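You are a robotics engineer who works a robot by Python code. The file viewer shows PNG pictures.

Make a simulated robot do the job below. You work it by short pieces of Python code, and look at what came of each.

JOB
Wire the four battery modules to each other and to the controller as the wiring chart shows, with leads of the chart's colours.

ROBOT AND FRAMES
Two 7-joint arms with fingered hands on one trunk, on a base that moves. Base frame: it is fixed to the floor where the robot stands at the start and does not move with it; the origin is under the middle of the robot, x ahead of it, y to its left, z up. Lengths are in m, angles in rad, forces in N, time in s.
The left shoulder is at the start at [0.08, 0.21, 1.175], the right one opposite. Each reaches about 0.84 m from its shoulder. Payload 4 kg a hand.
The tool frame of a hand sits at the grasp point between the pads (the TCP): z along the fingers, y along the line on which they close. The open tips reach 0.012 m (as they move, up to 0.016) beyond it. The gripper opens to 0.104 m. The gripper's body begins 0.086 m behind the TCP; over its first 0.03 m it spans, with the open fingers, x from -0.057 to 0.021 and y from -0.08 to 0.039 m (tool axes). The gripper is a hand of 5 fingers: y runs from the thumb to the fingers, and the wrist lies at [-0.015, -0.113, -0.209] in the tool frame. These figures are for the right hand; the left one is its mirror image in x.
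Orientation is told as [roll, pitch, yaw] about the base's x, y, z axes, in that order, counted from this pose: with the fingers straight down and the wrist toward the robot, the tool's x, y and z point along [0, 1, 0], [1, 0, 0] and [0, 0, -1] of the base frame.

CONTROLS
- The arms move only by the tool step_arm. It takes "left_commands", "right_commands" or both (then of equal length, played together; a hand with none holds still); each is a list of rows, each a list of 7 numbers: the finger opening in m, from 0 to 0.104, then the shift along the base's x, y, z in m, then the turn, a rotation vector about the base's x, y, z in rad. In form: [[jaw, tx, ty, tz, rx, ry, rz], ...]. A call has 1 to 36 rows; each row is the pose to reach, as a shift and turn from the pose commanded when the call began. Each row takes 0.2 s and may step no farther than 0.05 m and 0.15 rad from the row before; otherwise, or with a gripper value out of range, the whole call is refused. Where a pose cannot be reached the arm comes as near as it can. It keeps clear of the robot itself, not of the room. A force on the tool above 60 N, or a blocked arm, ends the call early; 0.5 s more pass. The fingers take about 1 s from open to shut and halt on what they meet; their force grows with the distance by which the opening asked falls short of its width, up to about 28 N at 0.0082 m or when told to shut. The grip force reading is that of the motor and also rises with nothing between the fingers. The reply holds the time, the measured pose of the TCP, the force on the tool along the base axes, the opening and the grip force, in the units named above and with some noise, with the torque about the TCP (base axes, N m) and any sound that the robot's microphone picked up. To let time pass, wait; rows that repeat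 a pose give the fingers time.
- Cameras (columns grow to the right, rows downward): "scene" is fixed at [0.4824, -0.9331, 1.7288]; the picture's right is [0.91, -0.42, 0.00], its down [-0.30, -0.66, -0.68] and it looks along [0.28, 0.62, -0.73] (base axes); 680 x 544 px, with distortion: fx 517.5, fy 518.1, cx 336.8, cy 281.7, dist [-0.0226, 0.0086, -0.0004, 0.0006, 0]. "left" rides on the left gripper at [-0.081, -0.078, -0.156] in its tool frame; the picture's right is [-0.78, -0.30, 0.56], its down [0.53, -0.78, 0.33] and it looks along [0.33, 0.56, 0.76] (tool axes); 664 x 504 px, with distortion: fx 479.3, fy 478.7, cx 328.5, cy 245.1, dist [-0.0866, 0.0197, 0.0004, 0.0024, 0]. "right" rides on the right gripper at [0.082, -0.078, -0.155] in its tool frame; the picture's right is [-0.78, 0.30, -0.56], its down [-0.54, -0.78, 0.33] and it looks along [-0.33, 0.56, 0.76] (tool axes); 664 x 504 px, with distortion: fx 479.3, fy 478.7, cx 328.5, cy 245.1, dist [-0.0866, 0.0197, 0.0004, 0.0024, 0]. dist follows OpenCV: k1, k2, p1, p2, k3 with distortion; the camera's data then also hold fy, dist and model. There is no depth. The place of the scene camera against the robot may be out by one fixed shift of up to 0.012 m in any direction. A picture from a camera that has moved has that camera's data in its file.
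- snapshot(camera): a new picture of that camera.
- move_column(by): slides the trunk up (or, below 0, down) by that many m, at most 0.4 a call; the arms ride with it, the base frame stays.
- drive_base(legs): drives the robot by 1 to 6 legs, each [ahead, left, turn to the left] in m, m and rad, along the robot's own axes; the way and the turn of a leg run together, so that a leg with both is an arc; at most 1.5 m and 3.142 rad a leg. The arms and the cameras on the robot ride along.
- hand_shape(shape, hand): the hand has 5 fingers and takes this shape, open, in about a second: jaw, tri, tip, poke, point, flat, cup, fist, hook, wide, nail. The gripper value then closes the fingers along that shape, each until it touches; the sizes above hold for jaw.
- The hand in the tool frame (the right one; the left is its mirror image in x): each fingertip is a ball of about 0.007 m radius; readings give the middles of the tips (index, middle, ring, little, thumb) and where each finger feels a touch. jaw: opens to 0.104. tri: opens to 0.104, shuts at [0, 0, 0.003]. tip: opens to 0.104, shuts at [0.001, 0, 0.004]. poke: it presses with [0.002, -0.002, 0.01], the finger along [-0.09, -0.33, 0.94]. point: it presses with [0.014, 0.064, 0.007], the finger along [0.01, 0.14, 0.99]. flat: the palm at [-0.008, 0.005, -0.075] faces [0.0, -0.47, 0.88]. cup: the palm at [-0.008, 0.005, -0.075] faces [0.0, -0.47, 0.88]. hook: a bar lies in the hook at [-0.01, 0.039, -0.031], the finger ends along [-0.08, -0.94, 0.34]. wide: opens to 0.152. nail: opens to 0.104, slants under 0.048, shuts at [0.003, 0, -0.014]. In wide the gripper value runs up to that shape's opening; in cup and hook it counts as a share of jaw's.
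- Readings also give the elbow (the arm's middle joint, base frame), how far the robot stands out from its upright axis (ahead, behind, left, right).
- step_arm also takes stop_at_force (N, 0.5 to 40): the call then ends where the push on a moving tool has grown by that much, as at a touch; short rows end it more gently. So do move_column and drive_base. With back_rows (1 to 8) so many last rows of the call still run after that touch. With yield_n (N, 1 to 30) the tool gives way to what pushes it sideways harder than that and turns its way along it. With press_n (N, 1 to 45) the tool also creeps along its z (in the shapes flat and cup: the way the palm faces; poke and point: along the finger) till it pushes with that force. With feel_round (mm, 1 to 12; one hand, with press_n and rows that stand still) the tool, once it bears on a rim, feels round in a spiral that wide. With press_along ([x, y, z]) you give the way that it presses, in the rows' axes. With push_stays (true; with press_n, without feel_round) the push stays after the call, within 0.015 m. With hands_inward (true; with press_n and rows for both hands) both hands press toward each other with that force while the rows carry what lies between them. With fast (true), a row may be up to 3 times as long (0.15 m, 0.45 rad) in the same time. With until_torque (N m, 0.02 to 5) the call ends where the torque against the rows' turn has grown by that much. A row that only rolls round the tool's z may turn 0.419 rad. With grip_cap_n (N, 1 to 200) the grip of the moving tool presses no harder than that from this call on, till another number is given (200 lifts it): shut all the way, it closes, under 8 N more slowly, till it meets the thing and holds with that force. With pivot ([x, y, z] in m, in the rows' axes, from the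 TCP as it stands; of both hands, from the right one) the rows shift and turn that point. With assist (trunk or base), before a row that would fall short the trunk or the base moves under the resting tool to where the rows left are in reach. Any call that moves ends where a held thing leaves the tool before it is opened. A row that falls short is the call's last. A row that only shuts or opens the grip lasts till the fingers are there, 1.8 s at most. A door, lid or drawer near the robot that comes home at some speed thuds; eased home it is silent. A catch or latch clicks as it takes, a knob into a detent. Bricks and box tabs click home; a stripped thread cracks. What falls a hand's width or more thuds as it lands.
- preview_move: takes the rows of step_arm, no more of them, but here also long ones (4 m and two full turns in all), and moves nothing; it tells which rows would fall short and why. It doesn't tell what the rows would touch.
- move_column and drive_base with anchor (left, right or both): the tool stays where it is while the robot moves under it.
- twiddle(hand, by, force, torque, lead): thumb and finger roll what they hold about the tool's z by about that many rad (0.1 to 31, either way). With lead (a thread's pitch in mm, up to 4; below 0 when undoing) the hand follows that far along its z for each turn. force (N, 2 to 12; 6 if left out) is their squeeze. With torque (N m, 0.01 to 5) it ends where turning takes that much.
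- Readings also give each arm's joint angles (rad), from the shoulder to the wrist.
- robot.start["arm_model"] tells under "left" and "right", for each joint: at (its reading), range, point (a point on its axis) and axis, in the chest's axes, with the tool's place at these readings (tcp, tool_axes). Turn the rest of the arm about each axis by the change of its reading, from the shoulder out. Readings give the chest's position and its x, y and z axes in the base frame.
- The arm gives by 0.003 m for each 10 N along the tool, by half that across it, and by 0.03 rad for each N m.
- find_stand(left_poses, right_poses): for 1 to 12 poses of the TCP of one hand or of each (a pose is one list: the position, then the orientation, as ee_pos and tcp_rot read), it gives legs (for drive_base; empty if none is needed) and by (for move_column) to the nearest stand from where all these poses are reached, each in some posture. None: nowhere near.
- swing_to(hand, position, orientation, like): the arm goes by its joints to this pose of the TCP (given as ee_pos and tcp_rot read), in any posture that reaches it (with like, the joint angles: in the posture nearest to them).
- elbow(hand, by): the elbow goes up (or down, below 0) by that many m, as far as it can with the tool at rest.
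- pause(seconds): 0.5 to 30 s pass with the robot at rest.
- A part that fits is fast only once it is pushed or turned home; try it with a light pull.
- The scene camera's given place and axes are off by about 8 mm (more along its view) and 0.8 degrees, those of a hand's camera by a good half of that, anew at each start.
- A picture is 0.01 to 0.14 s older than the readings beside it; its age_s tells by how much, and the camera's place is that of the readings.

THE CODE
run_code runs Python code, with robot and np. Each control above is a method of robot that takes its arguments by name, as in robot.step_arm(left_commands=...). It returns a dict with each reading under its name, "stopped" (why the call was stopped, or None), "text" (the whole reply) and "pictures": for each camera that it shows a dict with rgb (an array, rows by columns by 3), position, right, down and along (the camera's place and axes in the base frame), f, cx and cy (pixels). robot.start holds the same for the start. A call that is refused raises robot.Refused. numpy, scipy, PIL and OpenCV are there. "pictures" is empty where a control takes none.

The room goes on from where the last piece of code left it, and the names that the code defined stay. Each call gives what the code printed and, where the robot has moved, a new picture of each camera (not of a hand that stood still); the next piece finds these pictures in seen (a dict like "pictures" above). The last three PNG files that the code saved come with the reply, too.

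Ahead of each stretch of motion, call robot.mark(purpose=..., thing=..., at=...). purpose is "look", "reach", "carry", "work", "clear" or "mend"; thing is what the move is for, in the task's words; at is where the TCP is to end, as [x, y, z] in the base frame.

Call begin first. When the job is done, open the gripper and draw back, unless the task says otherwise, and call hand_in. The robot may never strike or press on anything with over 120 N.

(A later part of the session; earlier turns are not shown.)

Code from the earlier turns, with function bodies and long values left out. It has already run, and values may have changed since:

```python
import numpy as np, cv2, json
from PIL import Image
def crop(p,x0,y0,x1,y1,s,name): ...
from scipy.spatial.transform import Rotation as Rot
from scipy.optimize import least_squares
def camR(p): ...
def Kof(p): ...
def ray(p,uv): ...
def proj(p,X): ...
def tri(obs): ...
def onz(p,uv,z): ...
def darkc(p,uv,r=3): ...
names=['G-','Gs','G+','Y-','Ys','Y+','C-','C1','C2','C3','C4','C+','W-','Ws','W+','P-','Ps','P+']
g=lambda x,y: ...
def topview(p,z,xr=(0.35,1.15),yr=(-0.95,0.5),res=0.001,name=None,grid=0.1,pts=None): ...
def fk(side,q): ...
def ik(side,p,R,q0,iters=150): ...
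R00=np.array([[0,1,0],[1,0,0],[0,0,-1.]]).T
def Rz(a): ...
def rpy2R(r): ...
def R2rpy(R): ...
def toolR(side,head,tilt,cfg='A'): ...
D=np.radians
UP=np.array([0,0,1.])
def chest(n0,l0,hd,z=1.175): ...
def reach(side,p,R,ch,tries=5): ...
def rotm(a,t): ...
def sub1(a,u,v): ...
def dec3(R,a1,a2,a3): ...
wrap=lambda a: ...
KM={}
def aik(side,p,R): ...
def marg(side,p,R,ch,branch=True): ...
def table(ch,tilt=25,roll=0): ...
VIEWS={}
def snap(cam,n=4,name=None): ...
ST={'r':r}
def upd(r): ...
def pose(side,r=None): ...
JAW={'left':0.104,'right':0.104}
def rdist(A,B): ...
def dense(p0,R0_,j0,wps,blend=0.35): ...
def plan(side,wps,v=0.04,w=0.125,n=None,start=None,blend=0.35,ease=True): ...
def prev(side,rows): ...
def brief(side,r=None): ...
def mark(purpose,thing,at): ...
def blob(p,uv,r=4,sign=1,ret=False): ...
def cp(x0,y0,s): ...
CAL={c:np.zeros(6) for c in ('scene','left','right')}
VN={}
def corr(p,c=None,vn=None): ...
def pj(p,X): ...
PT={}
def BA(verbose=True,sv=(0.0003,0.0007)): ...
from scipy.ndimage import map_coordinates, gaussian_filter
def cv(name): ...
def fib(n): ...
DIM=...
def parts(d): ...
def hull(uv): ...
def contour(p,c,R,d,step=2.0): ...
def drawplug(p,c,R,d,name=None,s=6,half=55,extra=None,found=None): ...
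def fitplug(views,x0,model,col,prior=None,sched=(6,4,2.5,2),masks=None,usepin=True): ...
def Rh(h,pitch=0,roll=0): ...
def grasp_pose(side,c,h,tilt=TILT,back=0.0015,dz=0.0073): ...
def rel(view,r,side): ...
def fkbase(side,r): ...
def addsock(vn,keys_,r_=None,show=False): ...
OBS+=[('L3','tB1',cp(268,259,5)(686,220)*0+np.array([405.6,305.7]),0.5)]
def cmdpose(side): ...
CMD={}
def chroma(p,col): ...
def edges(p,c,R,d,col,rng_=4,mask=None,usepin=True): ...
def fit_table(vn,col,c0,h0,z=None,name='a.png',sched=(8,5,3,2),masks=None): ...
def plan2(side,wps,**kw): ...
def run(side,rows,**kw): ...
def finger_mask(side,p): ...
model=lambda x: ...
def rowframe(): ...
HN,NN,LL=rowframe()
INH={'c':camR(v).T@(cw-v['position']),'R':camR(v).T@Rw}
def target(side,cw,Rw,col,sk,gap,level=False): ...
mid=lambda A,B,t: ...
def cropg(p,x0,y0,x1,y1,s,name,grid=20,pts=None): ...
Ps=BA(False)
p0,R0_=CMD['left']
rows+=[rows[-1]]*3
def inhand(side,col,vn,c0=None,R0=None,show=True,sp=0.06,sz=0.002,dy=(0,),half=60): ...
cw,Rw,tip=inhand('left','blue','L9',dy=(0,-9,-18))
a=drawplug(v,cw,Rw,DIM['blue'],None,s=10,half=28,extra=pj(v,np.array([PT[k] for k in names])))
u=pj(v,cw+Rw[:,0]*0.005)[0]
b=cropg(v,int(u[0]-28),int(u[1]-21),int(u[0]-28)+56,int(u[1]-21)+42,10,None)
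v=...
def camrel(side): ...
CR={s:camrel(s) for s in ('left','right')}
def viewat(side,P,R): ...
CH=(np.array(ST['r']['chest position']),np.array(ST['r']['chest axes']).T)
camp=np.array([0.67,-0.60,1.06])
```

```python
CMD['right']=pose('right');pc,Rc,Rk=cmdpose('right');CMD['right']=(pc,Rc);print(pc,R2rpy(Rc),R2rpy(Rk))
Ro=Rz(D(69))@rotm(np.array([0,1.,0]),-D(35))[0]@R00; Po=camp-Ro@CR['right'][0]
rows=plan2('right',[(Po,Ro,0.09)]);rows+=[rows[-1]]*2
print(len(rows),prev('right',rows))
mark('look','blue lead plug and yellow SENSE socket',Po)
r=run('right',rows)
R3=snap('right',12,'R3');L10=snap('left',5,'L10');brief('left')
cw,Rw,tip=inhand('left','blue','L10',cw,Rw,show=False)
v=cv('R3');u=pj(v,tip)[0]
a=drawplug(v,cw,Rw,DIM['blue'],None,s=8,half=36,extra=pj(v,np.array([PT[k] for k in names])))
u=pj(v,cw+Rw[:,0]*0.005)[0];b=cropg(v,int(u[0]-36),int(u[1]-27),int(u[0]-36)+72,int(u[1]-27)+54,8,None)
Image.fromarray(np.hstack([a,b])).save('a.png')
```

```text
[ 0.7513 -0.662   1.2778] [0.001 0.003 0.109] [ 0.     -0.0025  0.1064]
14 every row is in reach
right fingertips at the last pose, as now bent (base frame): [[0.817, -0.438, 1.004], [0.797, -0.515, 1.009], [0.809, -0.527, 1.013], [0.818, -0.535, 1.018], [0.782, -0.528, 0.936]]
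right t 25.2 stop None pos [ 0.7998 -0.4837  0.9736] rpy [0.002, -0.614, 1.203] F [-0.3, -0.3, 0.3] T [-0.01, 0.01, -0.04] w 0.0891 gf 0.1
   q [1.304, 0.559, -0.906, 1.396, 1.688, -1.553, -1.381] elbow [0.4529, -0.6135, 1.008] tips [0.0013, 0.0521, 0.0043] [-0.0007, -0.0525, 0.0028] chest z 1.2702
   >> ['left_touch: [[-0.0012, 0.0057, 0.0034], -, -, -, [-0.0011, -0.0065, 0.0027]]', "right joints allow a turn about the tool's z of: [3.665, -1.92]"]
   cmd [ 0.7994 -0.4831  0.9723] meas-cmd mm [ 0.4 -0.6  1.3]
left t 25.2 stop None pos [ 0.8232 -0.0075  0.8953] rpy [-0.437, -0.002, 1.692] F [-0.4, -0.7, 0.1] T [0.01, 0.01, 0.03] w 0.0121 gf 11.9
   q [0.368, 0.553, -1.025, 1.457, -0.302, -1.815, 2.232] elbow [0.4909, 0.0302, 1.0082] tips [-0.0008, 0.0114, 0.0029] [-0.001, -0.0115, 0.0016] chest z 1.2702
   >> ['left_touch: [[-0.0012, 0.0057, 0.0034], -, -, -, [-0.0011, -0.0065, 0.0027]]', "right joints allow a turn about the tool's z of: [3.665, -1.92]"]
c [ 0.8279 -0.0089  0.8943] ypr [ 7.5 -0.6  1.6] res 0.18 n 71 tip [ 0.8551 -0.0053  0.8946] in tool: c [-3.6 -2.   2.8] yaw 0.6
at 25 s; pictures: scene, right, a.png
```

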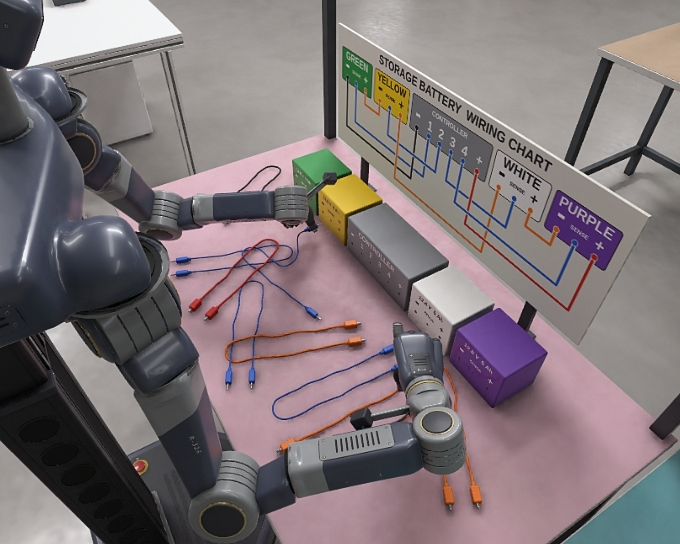

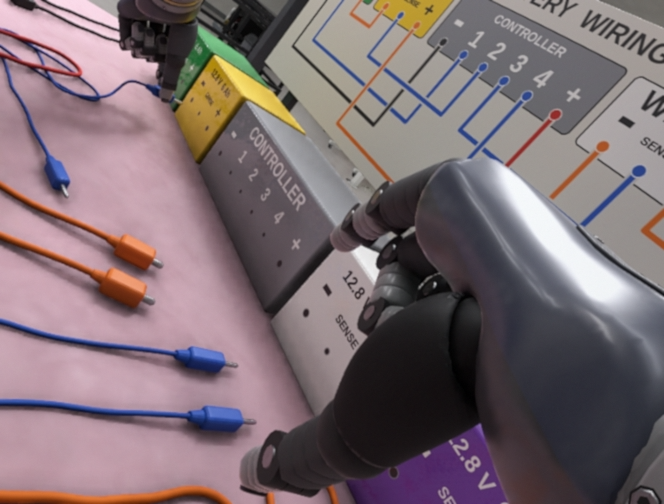

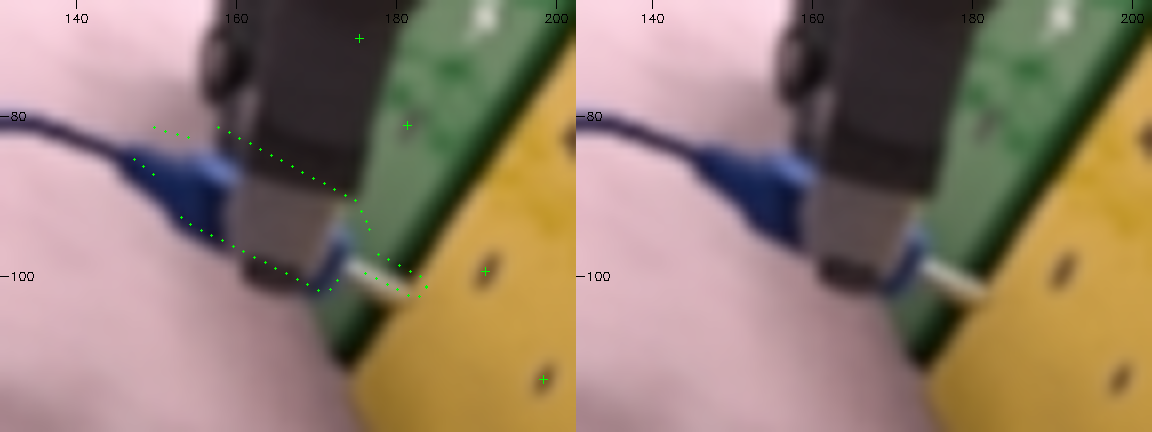

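```python
def addsock(vn,keys_,wide=2,sig=0.25,maxd=None,quiet=False):
    p=cv(vn);out=[]
    for k in keys_:
        uv=pj(p,PT[k])[0]; dist=np.linalg.norm(PT[k]-p['position']); rad=479/dist*(0.003 if k[1] in '+-' else 0.002)
        rr=int(np.ceil(rad*1.3+1.5))
        b=blob(p,uv,rr+wide) if np.all(np.abs(uv)<2000) else None
        if b is not None: b=blob(p,b,rr,ret=True)
        if b is None or (maxd and np.linalg.norm(b[0]-uv)>maxd) or b[1]<25: out.append(k+':none');continue
        OBS[:]=[o for o in OBS if not(o[0]==vn and o[1]==k)]
        OBS.append((vn,k,b[0],sig)); out.append('%s:(%.1f,%.1f)pk%d'%(k,*(b[0]-uv),b[1]))
    if not quiet: print(vn,' '.join(out))
addsock('R3',['Y-','Ys','Y+','C-','C1','C2','C3','C4','C+','W-','Ws','P-'],wide=1)
addsock('L10',['G+','Y-','Ys','Y+'],wide=1)
Ps=BA();HN,NN,LL=rowframe();print(np.degrees(HN),PT['Ys'],Ps['Ys'])
def fit2(side,col,vn,vo,c0,R0,show=True,sp=0.1,s=8,half=30,usepin=False):
    v=cv(vn);w=cv(vo);mk=finger_mask(side,v);P,R=pose(side);T=np.array(ST['r'][side+'_fingertips'])[[0,4]]@R.T+P
    d=DIM[col];uvT=pj(w,T);k=479/np.linalg.norm(P-w['position']);up=pj(w,T-0.02*R[:,2])-uvT
    def mo(q):
        for u,e in zip(uvT,up):
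            t=np.clip((q-u)@e/(e@e),0,3)
            if np.linalg.norm(q-u-t*e)<0.0105*k: return True
        return False
    e0=Rot.from_matrix(R0).as_euler('ZYX');model=lambda x:(x[:3],Rh(x[3],x[4],x[5]),d)
    x=np.r_[c0,e0]
    for rg in (5,3,2,2):
        c_,R_,_=model(x);E=[edges(v,c_,R_,d,col,rg,mk),edges(w,c_,R_,d,col,min(rg,3),mo,usepin)]
        def res(x):
            c,R,_=model(x);Pp=parts(d);out=[]
            for p,es,sg in zip((v,w),E,(0.6,0.3)):
                if not es: continue
                X=np.array([Pp[k][a]*(1-t)+Pp[k][b]*t for k,a,b,t,q,n in es])
                out.append(((pj(p,X@R.T+c)-np.array([e[4] for e in es]))*np.array([e[5] for e in es])).sum(1)/sg)
            return np.concatenate(out+[np.r_[x[4]/sp,(x[5]-e0[2])/sp]])
        sol=least_squares(res,x,x_scale=0.001,loss='soft_l1',f_scale=1.5,max_nfev=25);x=sol.x
    c_,R_,_=model(x);tip=c_+R_[:,0]*(d['L']/2+d['pl'])
    print('c',c_,'ypr',np.round(np.degrees(x[3:]),1),'n',len(E[0]),len(E[1]),'tip',tip,'in tool',np.round(R.T@(c_-P)*1000,1))
    if show:
        a=drawplug(w,c_,R_,d,None,s=s,half=half,found=[q[4] for q in E[1]],extra=pj(w,np.array([PT[k] for k in names])))
        b=drawplug(v,c_,R_,d,None,s=s/2,half=2*half,found=[q[4] for q in E[0]])
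        hh=min(len(a),len(b));Image.fromarray(np.hstack([a[:hh],b[:hh]])).save('a.png')
    return c_,R_,tip
cw,Rw,tip=fit2('left','blue','L10','R3',cw-[0,0,0.002],Rw,s=10)
```

```text
R3 Y-:(-7.2,-5.2)pk243 Ys:(0.1,0.2)pk139 Y+:(0.1,0.3)pk167 C-:(-0.0,0.4)pk136 C1:(-0.1,0.5)pk120 C2:(-0.2,0.6)pk126 C3:(-0.2,0.6)pk121 C4:(-0.5,0.7)pk126 C+:(-0.5,0.8)pk150 W-:(-1.0,0.9)pk379 Ws:(-1.4,1.0)pk371 P-:none
L10 G+:(-11.5,5.6)pk61 Y-:(0.8,0.0)pk184 Ys:(1.5,0.2)pk175 Y+:(2.1,0.6)pk170
S0 rms 0.17 [] [0. 0. 0. 0. 0. 0.]
L0 rms 0.52 [('G+', [2.1, 0.9])] [-0.1  0.4 -0.2  0.4  0.8  2.6]
R0 rms 0.34 [] [ 0.1 -0.1  0.   0.1 -0.3 -0.6]
L2 rms 0.11 [] [ 0.8 -0.1  0.1  0.  -1.1 -0.1]
R2 rms 0.35 [('P+', [0.4, -0.8])] [-0.   0.1  0.  -0.   0.1  0.7]
L1 rms 0.20 [] [ 0.1 -0.2  0.  -0.7 -0.3  0. ]
L3 rms 0.16 [] [-0.7 -0.1 -0.5  0.4  1.1 -0.7]
L4 rms 0.08 [] [-0.1  0.2  0.5 -0.1 -0.5  0.5]
L8 rms 0.15 [] [ 0.2 -0.2  0.2 -0.1 -0.2  0.1]
R3 rms 1.85 [('Y-', [7.1, 5.0])] [-0.  -0.1 -0.  -0.3  0.1 -0.1]
L10 rms 2.26 [('G+', [6.3, -0.5])] [-0.2  0.2 -0.   0.5  0.2 -1.2]
scene [-5.2  2.1  4.9 10.2 -3.3 -3.7] +- [5.  3.6 2.1 2.7 4.2 3. ]
left [ 0.   6.6  2.  -4.4  3.7 -5.1] +- [0.5 0.9 0.9 1.8 1.2 1.2]
right [ 5.8 -2.4 -3.5 -3.7 -1.  -4.9] +- [1.1 1.4 1.2 2.1 1.5 1.3]
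6.960736186969368 [ 0.8801 -0.0019  0.8907] [0.0004 0.0004 0.0011]
c [ 0.8277 -0.0071  0.8911] ypr [ 6.7 -1.9  0.6] n 70 12 tip [ 0.855  -0.0039  0.892 ] in tool [-2.3 -0.2  5.7]
at 25 s; pictures: a.png
```

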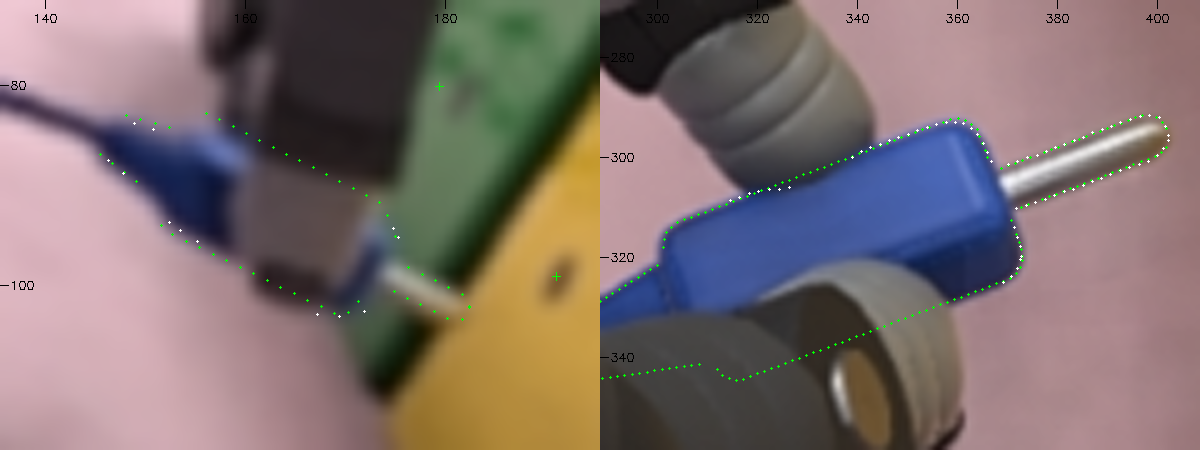

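```python
OBS[:]=[o for o in OBS if (o[0],o[1]) not in (('R3','Y-'),('L10','G+'))]
Ps=BA(False);HN,NN,LL=rowframe();print(np.degrees(HN),PT['Ys'],CAL['left'],CAL['right'])
DIM['blue'].update(H=0.012)
def ridge(vo,c,R,col,t0=0.25,t1=0.8,wd=None):
    w=cv(vo);d=DIM[col];ts=np.linspace(t0,t1,9);X=c+np.outer(d['L']/2+ts*d['pl'],R[:,0]);uv=pj(w,X)
    e=uv[-1]-uv[0];e/=np.linalg.norm(e);n=np.array([-e[1],e[0]]);k=479/np.linalg.norm(c-w['position'])
    upv=pj(w,X[4]+0.001*UP)[0]-uv[4]
    if n@upv<0:n=-n
    wd=wd or d['pr']*k+2.5; os_=np.arange(-wd,wd+.01,0.25);im=w['rgb'].astype(float)
    prof=np.stack([map_coordinates(im[...,ch],[(uv[:,1,None]+os_*n[1]),(uv[:,0,None]+os_*n[0])],order=3).mean(0) for ch in range(3)],1)
    bg=prof[:2].mean(0)+(prof[-2:].mean(0)-prof[:2].mean(0))*np.linspace(0,1,len(os_))[:,None]
    df=np.linalg.norm(prof-bg,axis=1);a=np.clip(df-0.3*df.max(),0,None);o=(a*os_).sum()/a.sum()
    return o/(n@upv),df.max()
cw,Rw,tip=fit2('left','blue','L10','R3',cw,Rw,show=False)
print('ridge mm',ridge('R3',cw,Rw,'blue'))
def off(tip,sk):
    d=tip-PT[sk];print('tip - socket (n,l,z) mm',np.round(np.array([d@NN,d@LL,d[2]])*1000,1))
off(tip,'Ys')
pt,Rt=target('left',cw,Rw,'blue','Ys',0.003)
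rows=plan2('left',[(pt,Rt,0)],n=4);rows+=[rows[-1]]*2
mark('carry','blue lead plug to yellow SENSE',pt)
v=cv('L10');INH={'c':camR(v).T@(cw-v['position']),'R':camR(v).T@Rw}
r=run('left',rows)
snap('left',5,'L11');snap('right',12,'R4')
addsock('R4',['Ys','Y+','C-','C1','C2','C3','C4','C+','W-','Ws'],wide=0,maxd=2)
def frominh(vn):
    v=cv(vn);return v['position']+camR(v)@INH['c'],camR(v)@INH['R']
cw,Rw,tip=fit2('left','blue','L11','R4',*frominh('L11'),s=10);off(tip,'Ys');print('ridge mm',ridge('R4',cw,Rw,'blue'))
```

```text
6.84777545164191 [ 0.8802 -0.0018  0.8907] [ 0.0004  0.0062  0.0021 -0.0053  0.0022 -0.0055] [ 0.0067 -0.0011 -0.0023 -0.0013 -0.0031 -0.0042]
c [ 0.8278 -0.0071  0.8912] ypr [ 6.1 -2.7 -6.4] n 72 13 tip [ 0.8551 -0.0042  0.8925] in tool [-2.4 -0.2  5.7]
ridge mm (np.float64(-0.14040990742445197), np.float64(166.00912712382512))
tip - socket (n,l,z) mm [-25.2   0.6   1.8]
left t 26.5 stop None pos [ 0.847  -0.0057  0.8946] rpy [-0.44, 0.001, 1.697] F [-0.4, -0.5, 0.0] T [-0.01, 0.01, 0.01] w 0.0121 gf 11.5
   q [0.309, 0.614, -0.981, 1.358, -0.267, -1.78, 2.255] elbow [0.5088, 0.0305, 1.0216] tips [-0.0008, 0.0114, 0.0029] [-0.001, -0.0115, 0.0016] chest z 1.2702
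   >> ['left_touch: [[-0.001, 0.006, 0.0031], -, -, -, [-0.0005, -0.0063, 0.0014]]', "left joints allow a turn about the tool's z of: [6.283, -1.92]"]
   cmd [ 0.8474 -0.0059  0.8935] meas-cmd mm [-0.4  0.2  1.1]
R4 Ys:(-1.0,0.2)pk121 Y+:(0.9,-0.7)pk117 C-:(-0.1,0.1)pk110 C1:(0.0,0.0)pk104 C2:(0.1,-0.1)pk113 C3:(0.1,-0.0)pk112 C4:(-0.0,0.1)pk112 C+:(0.1,0.0)pk144 W-:(-0.0,0.0)pk374 Ws:(-0.1,0.1)pk369
c [ 0.8515 -0.0067  0.8886] ypr [ 7.5 -0.2 -7.6] n 62 16 tip [ 0.8787 -0.0031  0.8887] in tool [-1.3 -1.5  7.3]
tip - socket (n,l,z) mm [-1.6 -1.1 -2. ]
ridge mm (np.float64(1.7234575799161727), np.float64(72.26284488815283))
at 27 s; pictures: scene, left, a.png
```

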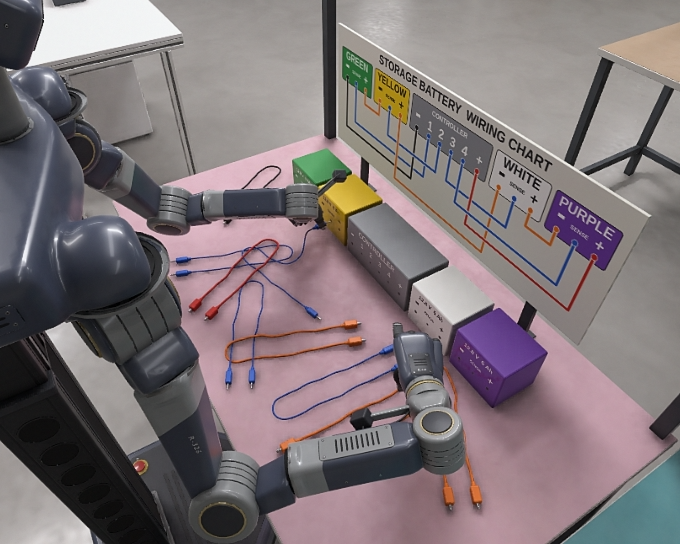

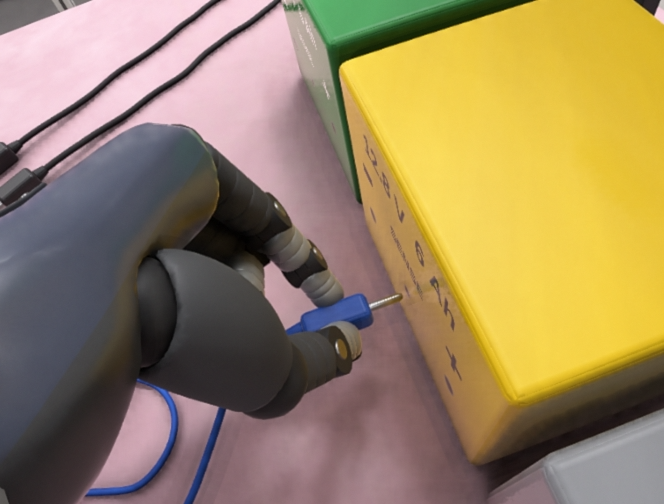

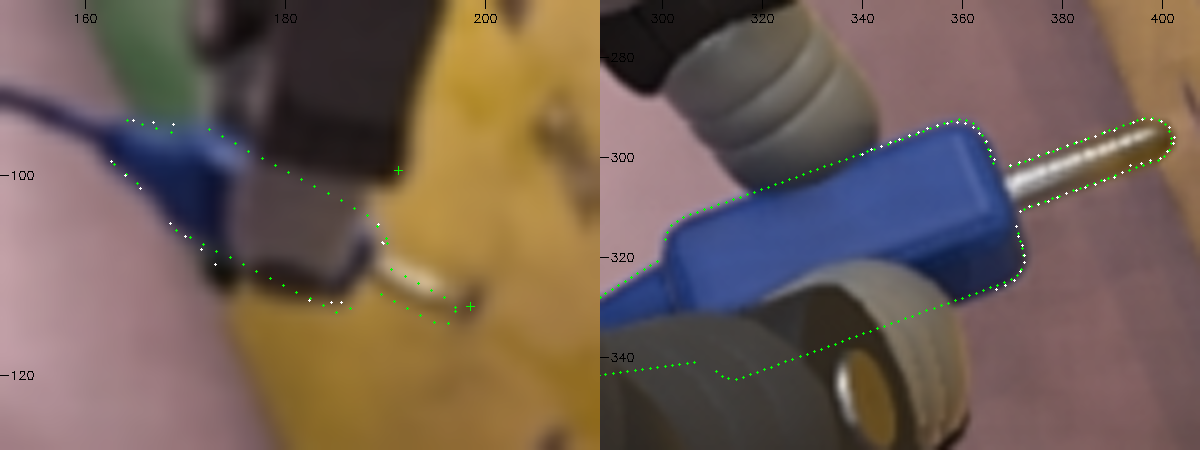

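```python
OBS[:]=[o for o in OBS if (o[0],o[1]) not in (('R4','Ys'),('R4','Y+'))]
cw,Rw=frominh('L11');tip=cw+Rw[:,0]*0.0275;off(tip,'Ys');print(ridge('R4',cw,Rw,'blue'))
VN['R4']=VN['R3'].copy()
w=cv('R4');u=pj(w,PT['Ys'])[0];ax=np.array([PT['Ys']-t*NN for t in (0,0.005,0.01,0.015)])
a=cropg(w,u[0]-20,u[1]-14,u[0]+10,u[1]+10,16,None);a2=cropg(w,u[0]-20,u[1]-14,u[0]+10,u[1]+10,16,None,pts=pj(w,ax))
v=cv('L11');u=pj(v,PT['Ys'])[0];b=cropg(v,u[0]-44,u[1]-24,u[0]+16,u[1]+24,8,None,pts=pj(v,ax))
Image.fromarray(np.hstack([a,a2,b])).save('a.png')
```

```text
tip - socket (n,l,z) mm [-1.4 -1.2 -1.4]
(np.float64(1.5751202884379483), np.float64(74.75002763546169))
at 27 s; pictures: a.png
```

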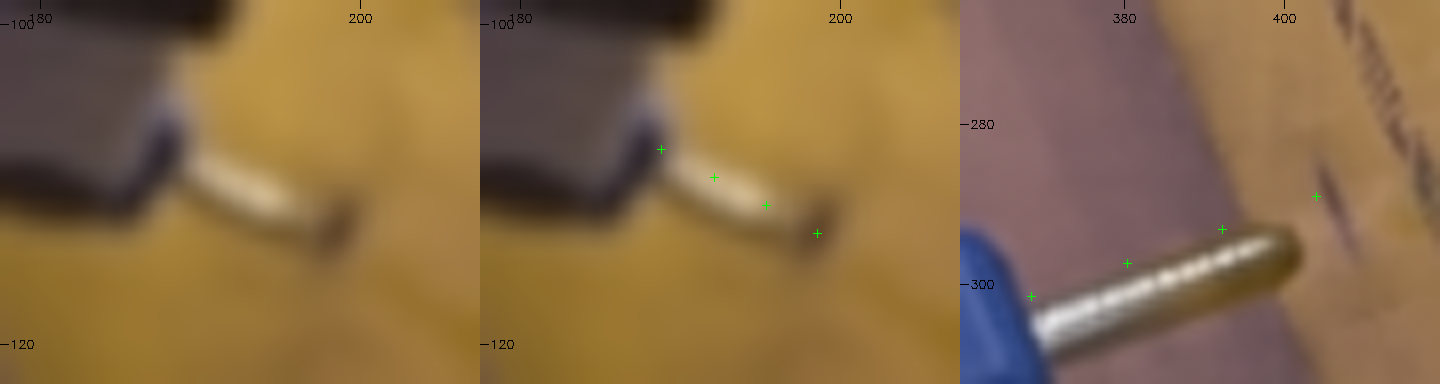

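```python
def row(side,d,rv=(0,0,0),j=None): return [JAW[side] if j is None else j,*map(float,d),*map(float,rv)]
dl=0.0007*LL+0.001*UP
rows=[row('left',dl+NN*s) for s in [0,0.0003]+list(np.arange(0.0015,0.0101,0.0012))]
mark('work','blue lead plug into yellow SENSE',CMD['left'][0]+0.016*NN)
r=run('left',rows,stop_at_force=4)
def look2(side,sk,nm):
    o='right' if side=='left' else 'left'
    snap(side,4,nm+'a');snap(o,8,nm+'b')
    ax=np.array([PT[sk]-t*NN for t in (0,0.014,0.04)])
    w=cv(nm+'b');u=pj(w,PT[sk]-0.015*NN)[0];k=479/np.linalg.norm(PT[sk]-w['position']);hw=int(0.04*k)
    a=cropg(w,u[0]-hw,u[1]-hw*0.7,u[0]+hw,u[1]+hw*0.7,240/hw,None,pts=pj(w,ax))
    v=cv(nm+'a');u=pj(v,PT[sk]-0.015*NN)[0];b=cropg(v,u[0]-70,u[1]-49,u[0]+70,u[1]+49,3.45,None,pts=pj(v,ax))
    hh=min(len(a),len(b));Image.fromarray(np.hstack([a[:hh],b[:hh]])).save('a.png')
look2('left','Ys','i1')
```

```text
left t 29.2 stop stopped in row 10 (left hand): the force on the tool changed by as much as was asked; the commanded pose now lies on the row's line, as far along as the tool got pos [ 0.8535 -0.004   0.8934] rpy [-0.44, 0.002, 1.699] F [-2.5, 0.6, -0.1] T [-0.04, -0.01, 0.01] w 0.0125 gf 11.8
   q [0.295, 0.635, -0.967, 1.326, -0.255, -1.768, 2.253] elbow [0.5163, 0.0289, 1.0202] tips [-0.0008, 0.0114, 0.0029] [-0.0002, -0.011, 0.0021] chest z 1.2702
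   >> ['left_touch: [[-0.0006, 0.0057, 0.0031], -, -, -, [-0.0001, -0.0056, 0.002]]', "left joints allow a turn about the tool's z of: [6.283, -1.92]", "stopped in row 10 (left hand): the force on the tool changed by as much as was asked; the commanded pose now lies on the row's line, as far along as the tool got"]
   cmd [ 0.8549 -0.0049  0.8942] meas-cmd mm [-1.4  0.9 -0.8]
at 29 s; pictures: scene, left, a.png
```

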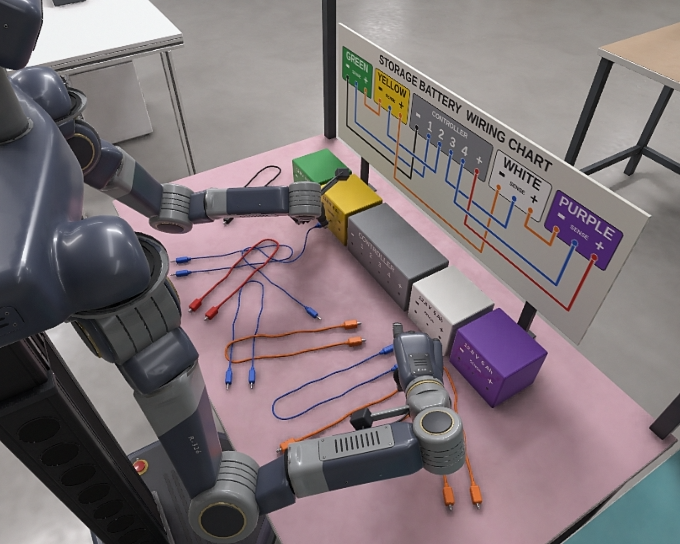

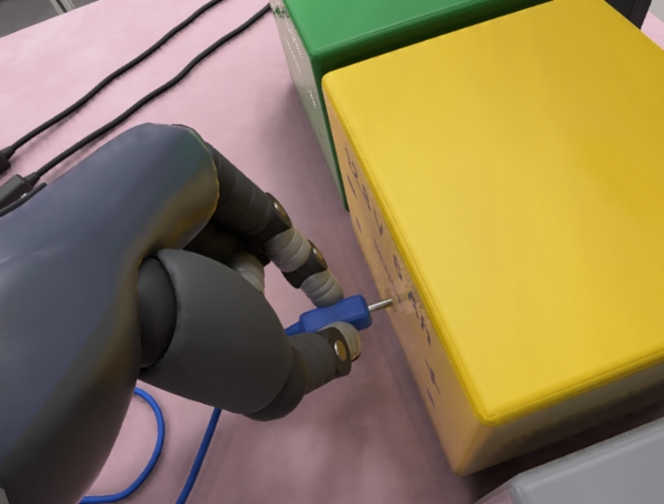

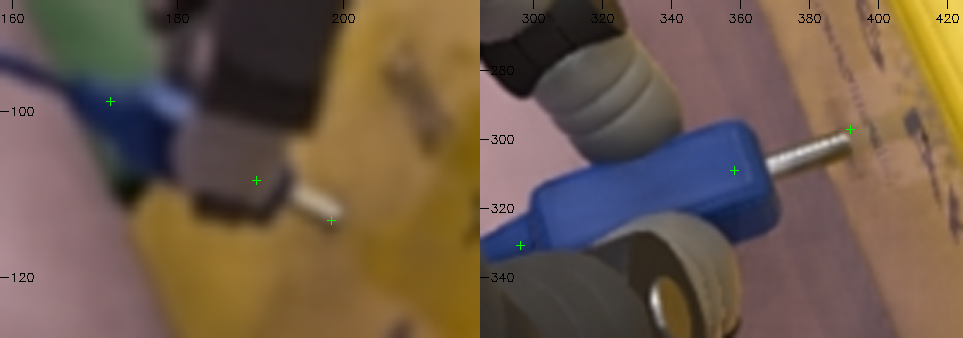

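```python
rows=[row('left',NN*s) for s in np.arange(0.0015,0.0151,0.0015)]
r=run('left',rows,stop_at_force=10)
look2('left','Ys','i2')
```

```text
left t 31.7 stop None pos [ 0.8672 -0.003   0.8946] rpy [-0.439, 0.003, 1.699] F [-3.9, -1.3, 0.4] T [-0.01, -0.01, 0.0] w 0.0125 gf 12.1
   q [0.264, 0.67, -0.944, 1.265, -0.234, -1.744, 2.255] elbow [0.527, 0.0302, 1.0286] tips [-0.0005, 0.0078, 0.0018] [-0.0019, -0.0085, 0.0025] chest z 1.2701
   >> ['left_touch: [[-0.0018, 0.0059, 0.002], -, -, -, [-0.0009, -0.0062, 0.002]]', "left joints allow a turn about the tool's z of: [6.283, -1.222]"]
   cmd [ 0.8698 -0.0031  0.8942] meas-cmd mm [-2.6  0.1  0.4]
at 32 s; pictures: scene, left, a.png
```

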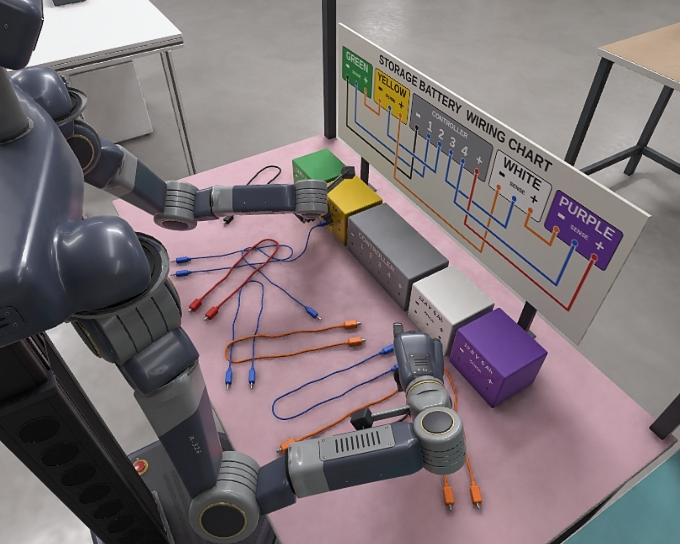

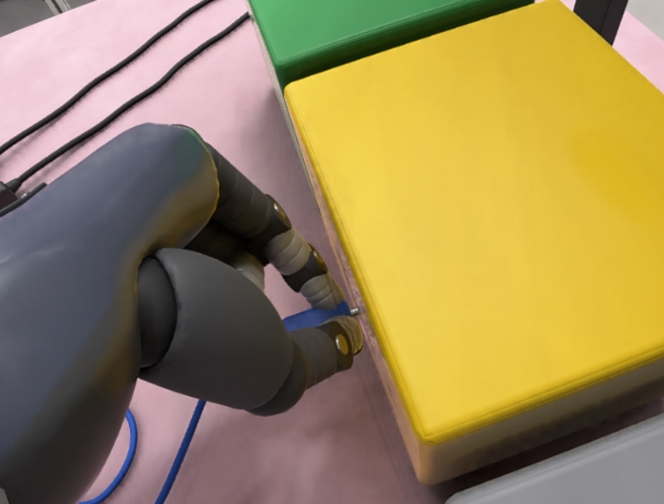

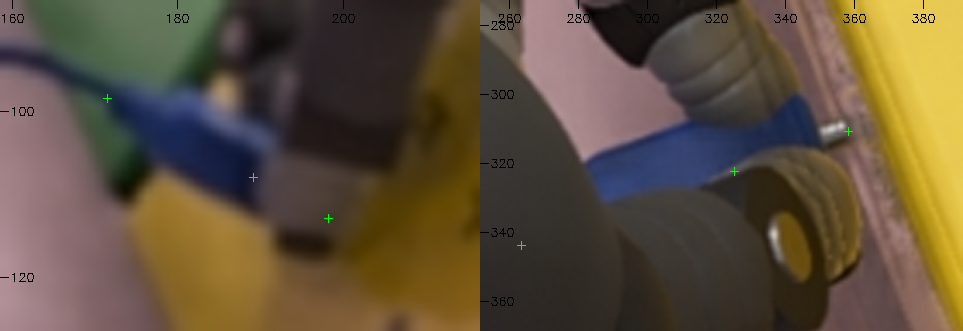

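```python
mark('mend','blue lead plug in yellow SENSE',CMD['left'][0]-0.012*NN)
rows=[row('left',-0.001*NN,j=0.02),row('left',-0.003*NN,j=0.021),row('left',-0.009*NN,j=0.021),row('left',-0.0125*NN,j=0.021)]
r=run('left',rows)
snap('left',4,'L12');snap('right',8,'R5')
v=cv('L12');w=cv('R5');c0=PT['Ys']-(0.0133+0.0035)*NN
model=lambda x:(x[:3],Rh(x[3],x[4],x[5]),DIM['blue'])
a=drawplug(v,c0,Rh(HN),DIM['blue'],None,s=4,half=60);b=drawplug(w,c0,Rh(HN),DIM['blue'],None,s=8,half=30)
Image.fromarray(np.hstack([a,b])).save('a.png')
```

```text
left t 33.2 stop None pos [ 0.8577 -0.0055  0.8945] rpy [-0.442, 0.001, 1.701] F [-0.2, 0.1, 0.6] T [-0.02, -0.01, -0.04] w 0.0213 gf 0.0
   q [0.284, 0.637, -0.955, 1.316, -0.258, -1.761, 2.251] elbow [0.5153, 0.0322, 1.02] tips [-0.0011, 0.016, 0.0033] [-0.0009, -0.0166, 0.0032] chest z 1.2702
   >> ["left joints allow a turn about the tool's z of: [6.283, -1.745]"]
   cmd [ 0.8574 -0.0046  0.8942] meas-cmd mm [ 0.3 -0.9  0.3]
at 33 s; pictures: scene, left, a.png
```

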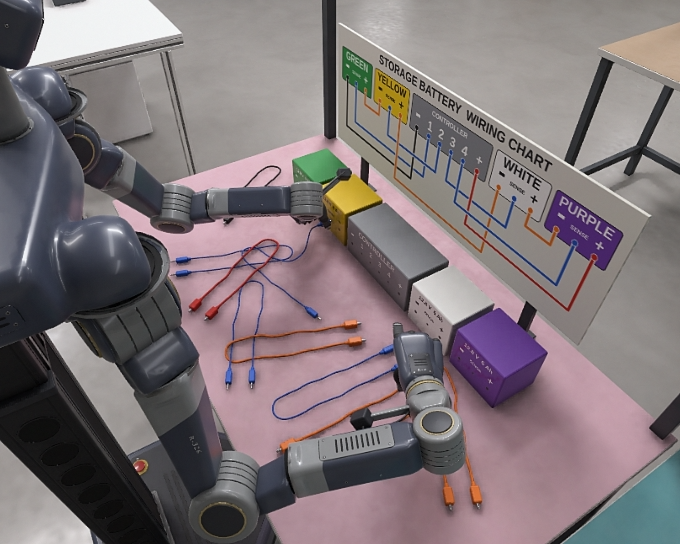

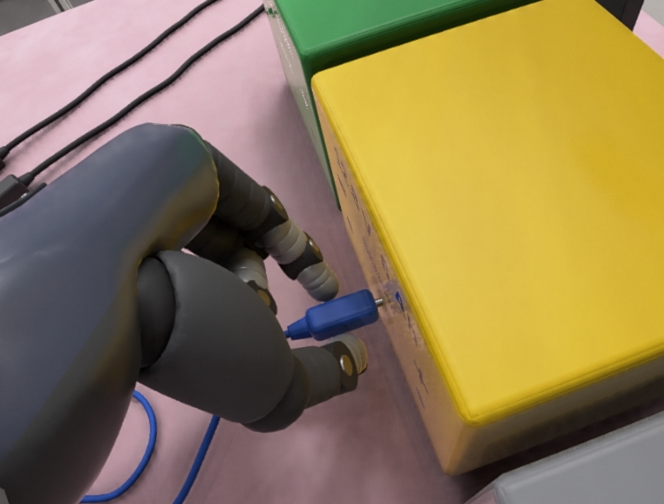

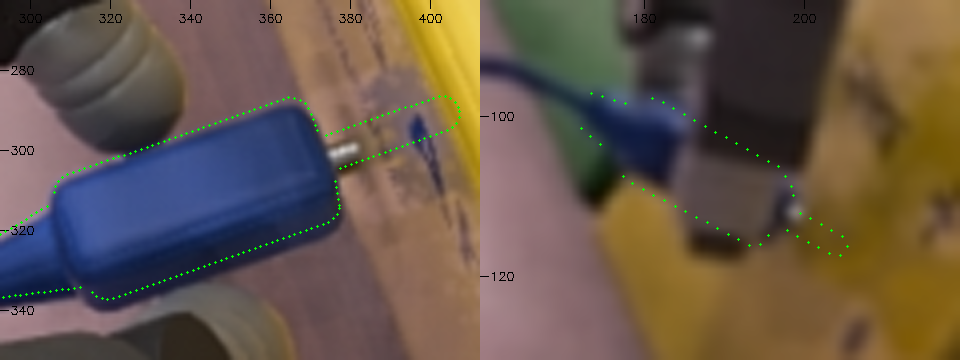

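```python
r=run('left',[row('left',-0.001*NN,j=0.0)],grip_cap_n=200)
mark('work','blue lead plug into yellow SENSE',CMD['left'][0]+0.005*NN)
rows=[row('left',NN*s) for s in np.arange(0.0012,0.0085,0.0012)]
r=run('left',rows,stop_at_force=16)
look2('left','Ys','i3')
```

```text
left t 33.9 stop None pos [ 0.8562 -0.0055  0.8949] rpy [-0.441, 0.002, 1.699] F [1.0, 0.5, 0.9] T [0.03, -0.02, -0.03] w 0.0065 gf 9.7
   q [0.286, 0.634, -0.956, 1.321, -0.262, -1.763, 2.251] elbow [0.5182, 0.029, 1.0227] tips [-0.0008, 0.0122, 0.004] [0.0001, -0.0122, 0.0042] chest z 1.2702
   >> ['left_touch: [[-0.0014, 0.0054, 0.0038], -, -, -, [-0.0005, -0.0062, 0.004]]', "left joints allow a turn about the tool's z of: [6.283, -1.745]"]
   cmd [ 0.8564 -0.0047  0.8942] meas-cmd mm [-0.2 -0.8  0.7]
left t 35.8 stop None pos [ 0.8588 -0.0041  0.8952] rpy [-0.433, 0.002, 1.705] F [-10.8, -1.8, -0.3] T [-0.03, 0.04, 0.09] w 0.0062 gf 27.9
   q [0.271, 0.649, -0.944, 1.29, -0.248, -1.758, 2.25] elbow [0.5219, 0.0295, 1.0245] tips [-0.0014, 0.0097, 0.0042] [0.0016, -0.0101, 0.0022] chest z 1.2712
   >> ['left_touch: [[-0.0014, 0.0067, 0.0044], -, -, -, [0.0004, -0.0053, 0.003]]', "left joints allow a turn about the tool's z of: [6.283, -1.396]"]
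   cmd [ 0.8647 -0.0037  0.8942] meas-cmd mm [-5.9 -0.4  1. ]
at 36 s; pictures: scene, left, a.png
```

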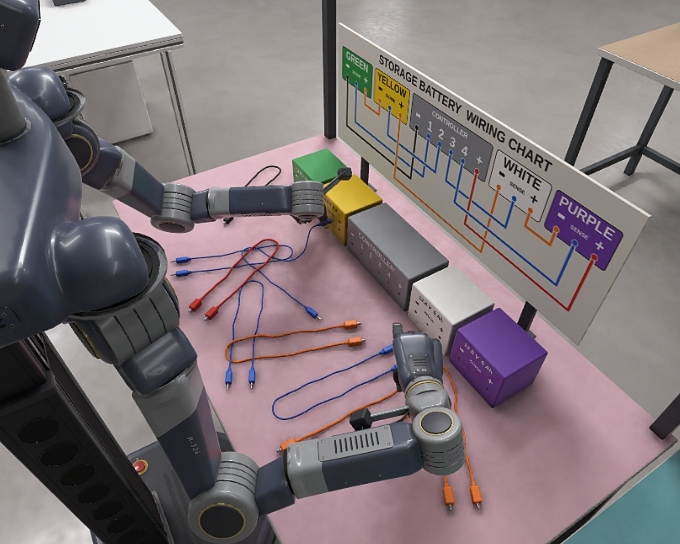

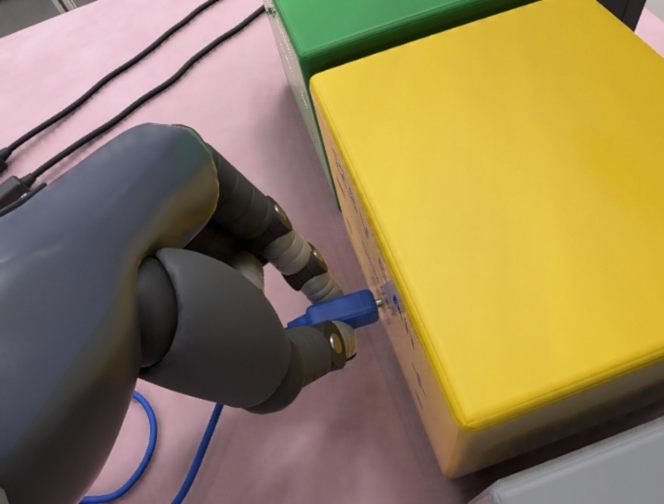

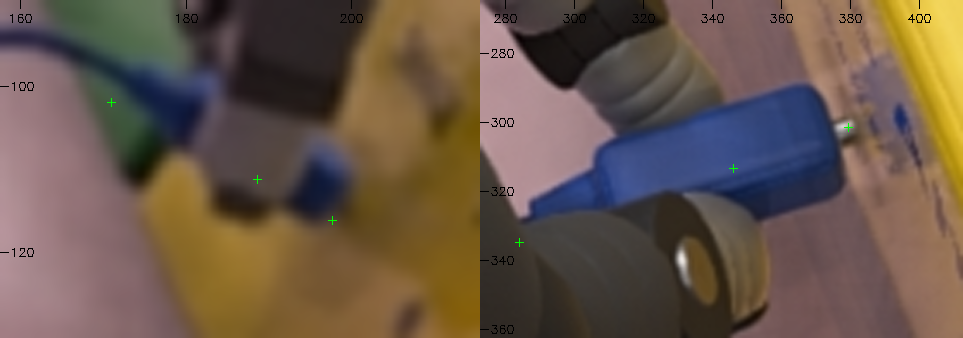

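```python
for vn in ('R3','R4','i1b','i2b','R5','i3b'):
    w=cv(vn);out=[]
    for k in ('Y+','C-','C2','W-'):
        u=pj(w,PT[k])[0];b=blob(w,u,3 if k!='W-' else 6);out.append(np.round(b,1).tolist())
    print(vn,out,w['position'],np.round(pj(w,PT['Y+'])[0],1))
ims=[cropg(VIEWS[vn],160,50,260,170,4,None) for vn in ('R4','R5','i3b')]
Image.fromarray(np.hstack(ims)).save('a.png')
```

```text
R3 [[206.4, 128.0], [219.7, 152.9], [240.0, 191.0], [305.5, 312.5]] [ 0.6714 -0.6005  1.0606] [206.4 128. ]
R4 [[206.7, 127.7], [219.7, 153.0], [240.1, 190.9], [305.7, 312.4]] [ 0.6713 -0.6006  1.0604] [206.5 127.9]
i1b [[206.6, 127.8], [219.8, 153.0], [240.2, 190.8], [305.7, 312.4]] [ 0.6712 -0.6006  1.0605] [206.4 128. ]
i2b [[206.3, 126.5], [219.4, 152.3], [239.8, 190.3], [305.3, 311.7]] [ 0.6717 -0.6007  1.0604] [206.1 127.7]
R5 [[206.8, 127.5], [219.7, 152.9], [240.1, 190.8], [305.7, 312.3]] [ 0.6715 -0.6006  1.0604] [206.3 127.9]
i3b [[207.3, 127.9], [220.0, 153.6], [240.6, 191.4], [306.0, 312.8]] [ 0.67   -0.601   1.0629] [205.5 131. ]
at 36 s; pictures: a.png
```

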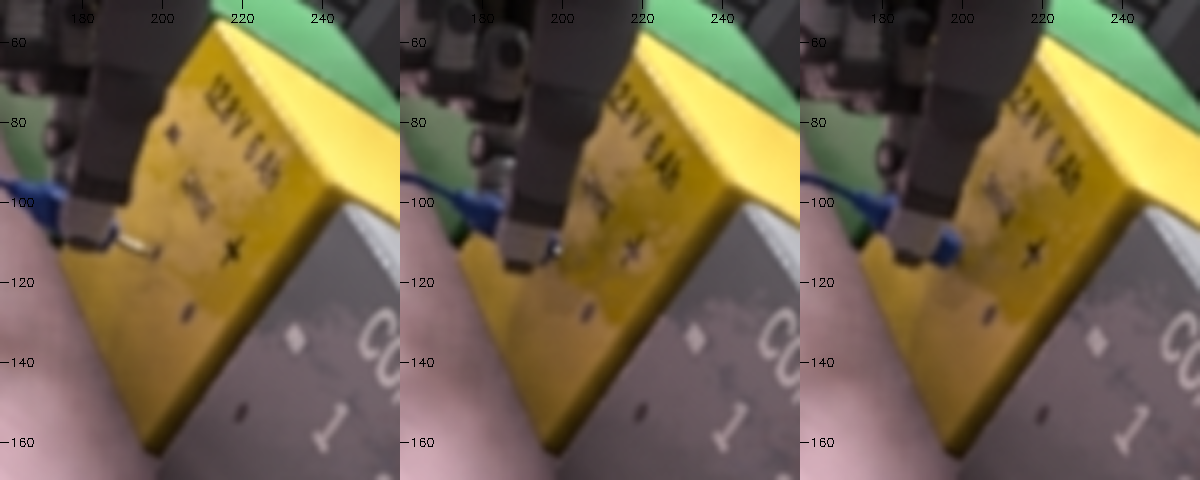

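```python
rows=[row('left',NN*s) for s in np.arange(0.001,0.0061,0.001)]
r=run('left',rows,stop_at_force=9)
look2('left','Ys','i4')
```

```text
left t 37.6 stop None pos [ 0.864  -0.0036  0.8941] rpy [-0.43, 0.003, 1.705] F [-16.6, -3.1, 2.3] T [-0.07, 0.04, 0.1] w 0.0058 gf 27.9
   q [0.258, 0.665, -0.934, 1.264, -0.237, -1.751, 2.25] elbow [0.526, 0.0264, 1.0272] tips [-0.0014, 0.0097, 0.0042] [0.0044, -0.0094, 0.0023] chest z 1.2701
   >> ['left_touch: [[-0.002, 0.0077, 0.0041], -, -, -, [0.0038, -0.0051, 0.001]]', "left joints allow a turn about the tool's z of: [6.283, -1.222]", 'heard: snap']
   cmd [ 0.8707 -0.003   0.8942] meas-cmd mm [-6.7 -0.6 -0.1]
at 38 s; pictures: scene, left, a.png
```

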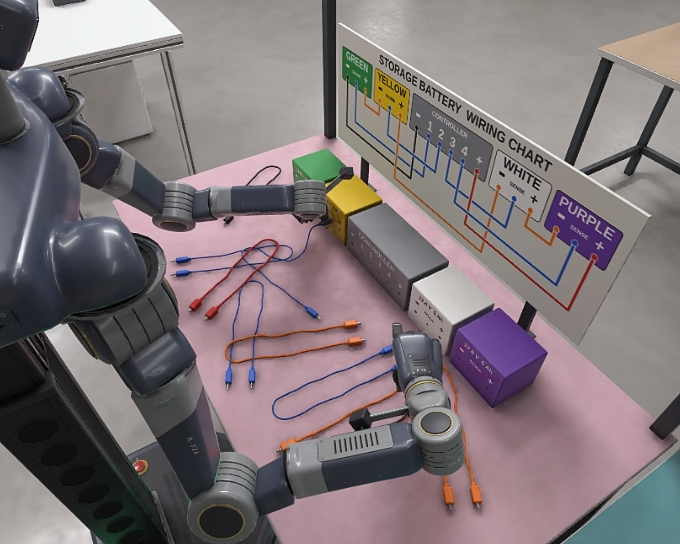

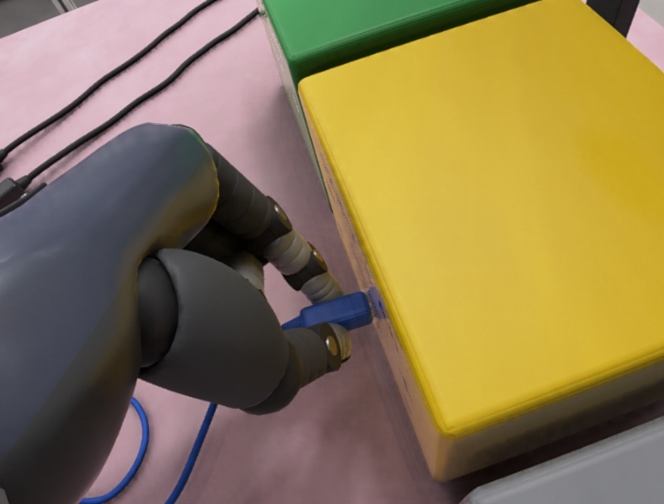

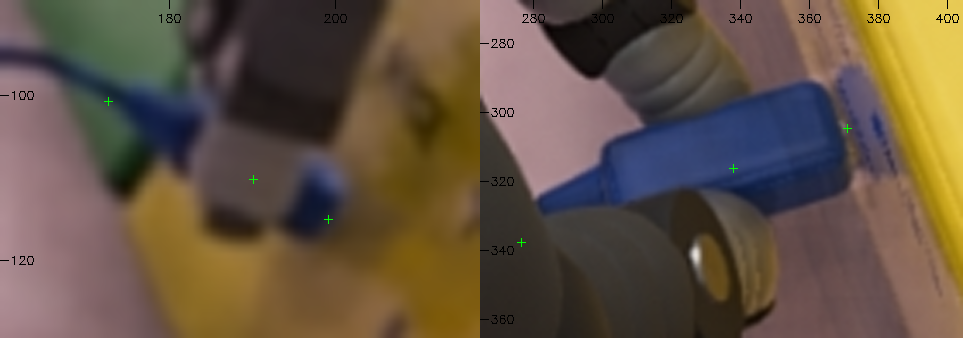

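```python
mark('work','light pull on blue plug in yellow SENSE',CMD['left'][0]-0.01*NN)
rows=[row('left',-NN*s) for s in (0.004,0.008,0.0102,0.0102,0.0102)]
r=run('left',rows)
look2('left','Ys','i5')
```

```text
left t 38.8 stop None pos [ 0.8608 -0.0036  0.894 ] rpy [-0.442, 0.002, 1.7] F [1.1, -0.6, -0.7] T [-0.03, -0.01, 0.0] w 0.0057 gf 27.9
   q [0.274, 0.642, -0.942, 1.302, -0.258, -1.754, 2.248] elbow [0.5187, 0.0274, 1.0235] tips [-0.0014, 0.0097, 0.0042] [0.0016, -0.0095, 0.0024] chest z 1.2699
   >> ['left_touch: [[-0.0013, 0.0068, 0.0044], -, -, -, [0.0016, -0.0042, 0.0021]]', "left joints allow a turn about the tool's z of: [6.283, -1.745]"]
   cmd [ 0.8605 -0.0042  0.8942] meas-cmd mm [ 0.3  0.6 -0.2]
at 39 s; pictures: scene, a.png
```

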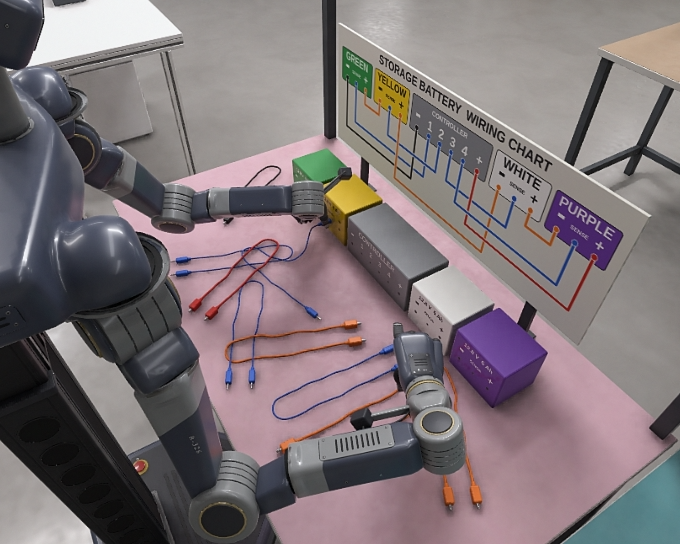

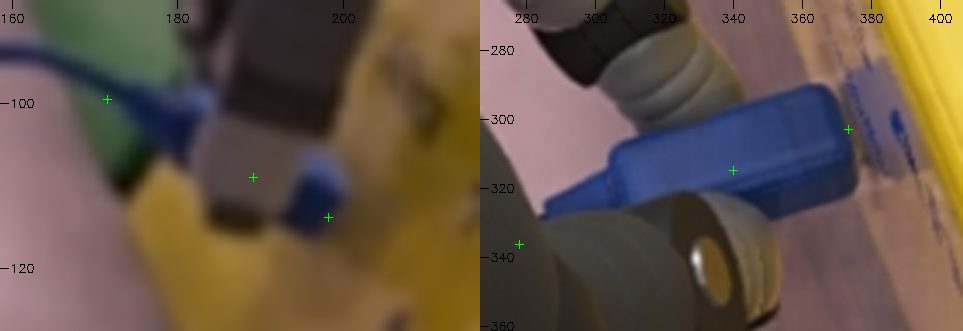

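```python
rows=[row('left',-NN*s) for s in (0.0022,0.0022,0.0022)]
r=run('left',rows)
look2('left','Ys','i6')
```

```text
left t 39.4 stop None pos [ 0.8609 -0.0038  0.8936] rpy [-0.445, 0.003, 1.699] F [4.1, 0.6, -0.6] T [0.0, -0.01, 0.02] w 0.0057 gf 28.1
   q [0.278, 0.639, -0.944, 1.309, -0.264, -1.754, 2.25] elbow [0.5189, 0.0263, 1.022] tips [-0.0014, 0.0097, 0.0042] [0.0016, -0.0095, 0.0024] chest z 1.2699
   >> ['left_touch: [[-0.0014, 0.0069, 0.0037], -, -, -, [0.0012, -0.0053, 0.0027]]', "left joints allow a turn about the tool's z of: [6.283, -1.745]"]
   cmd [ 0.8583 -0.0045  0.8942] meas-cmd mm [ 2.6  0.7 -0.6]
at 39 s; pictures: scene, a.png
```

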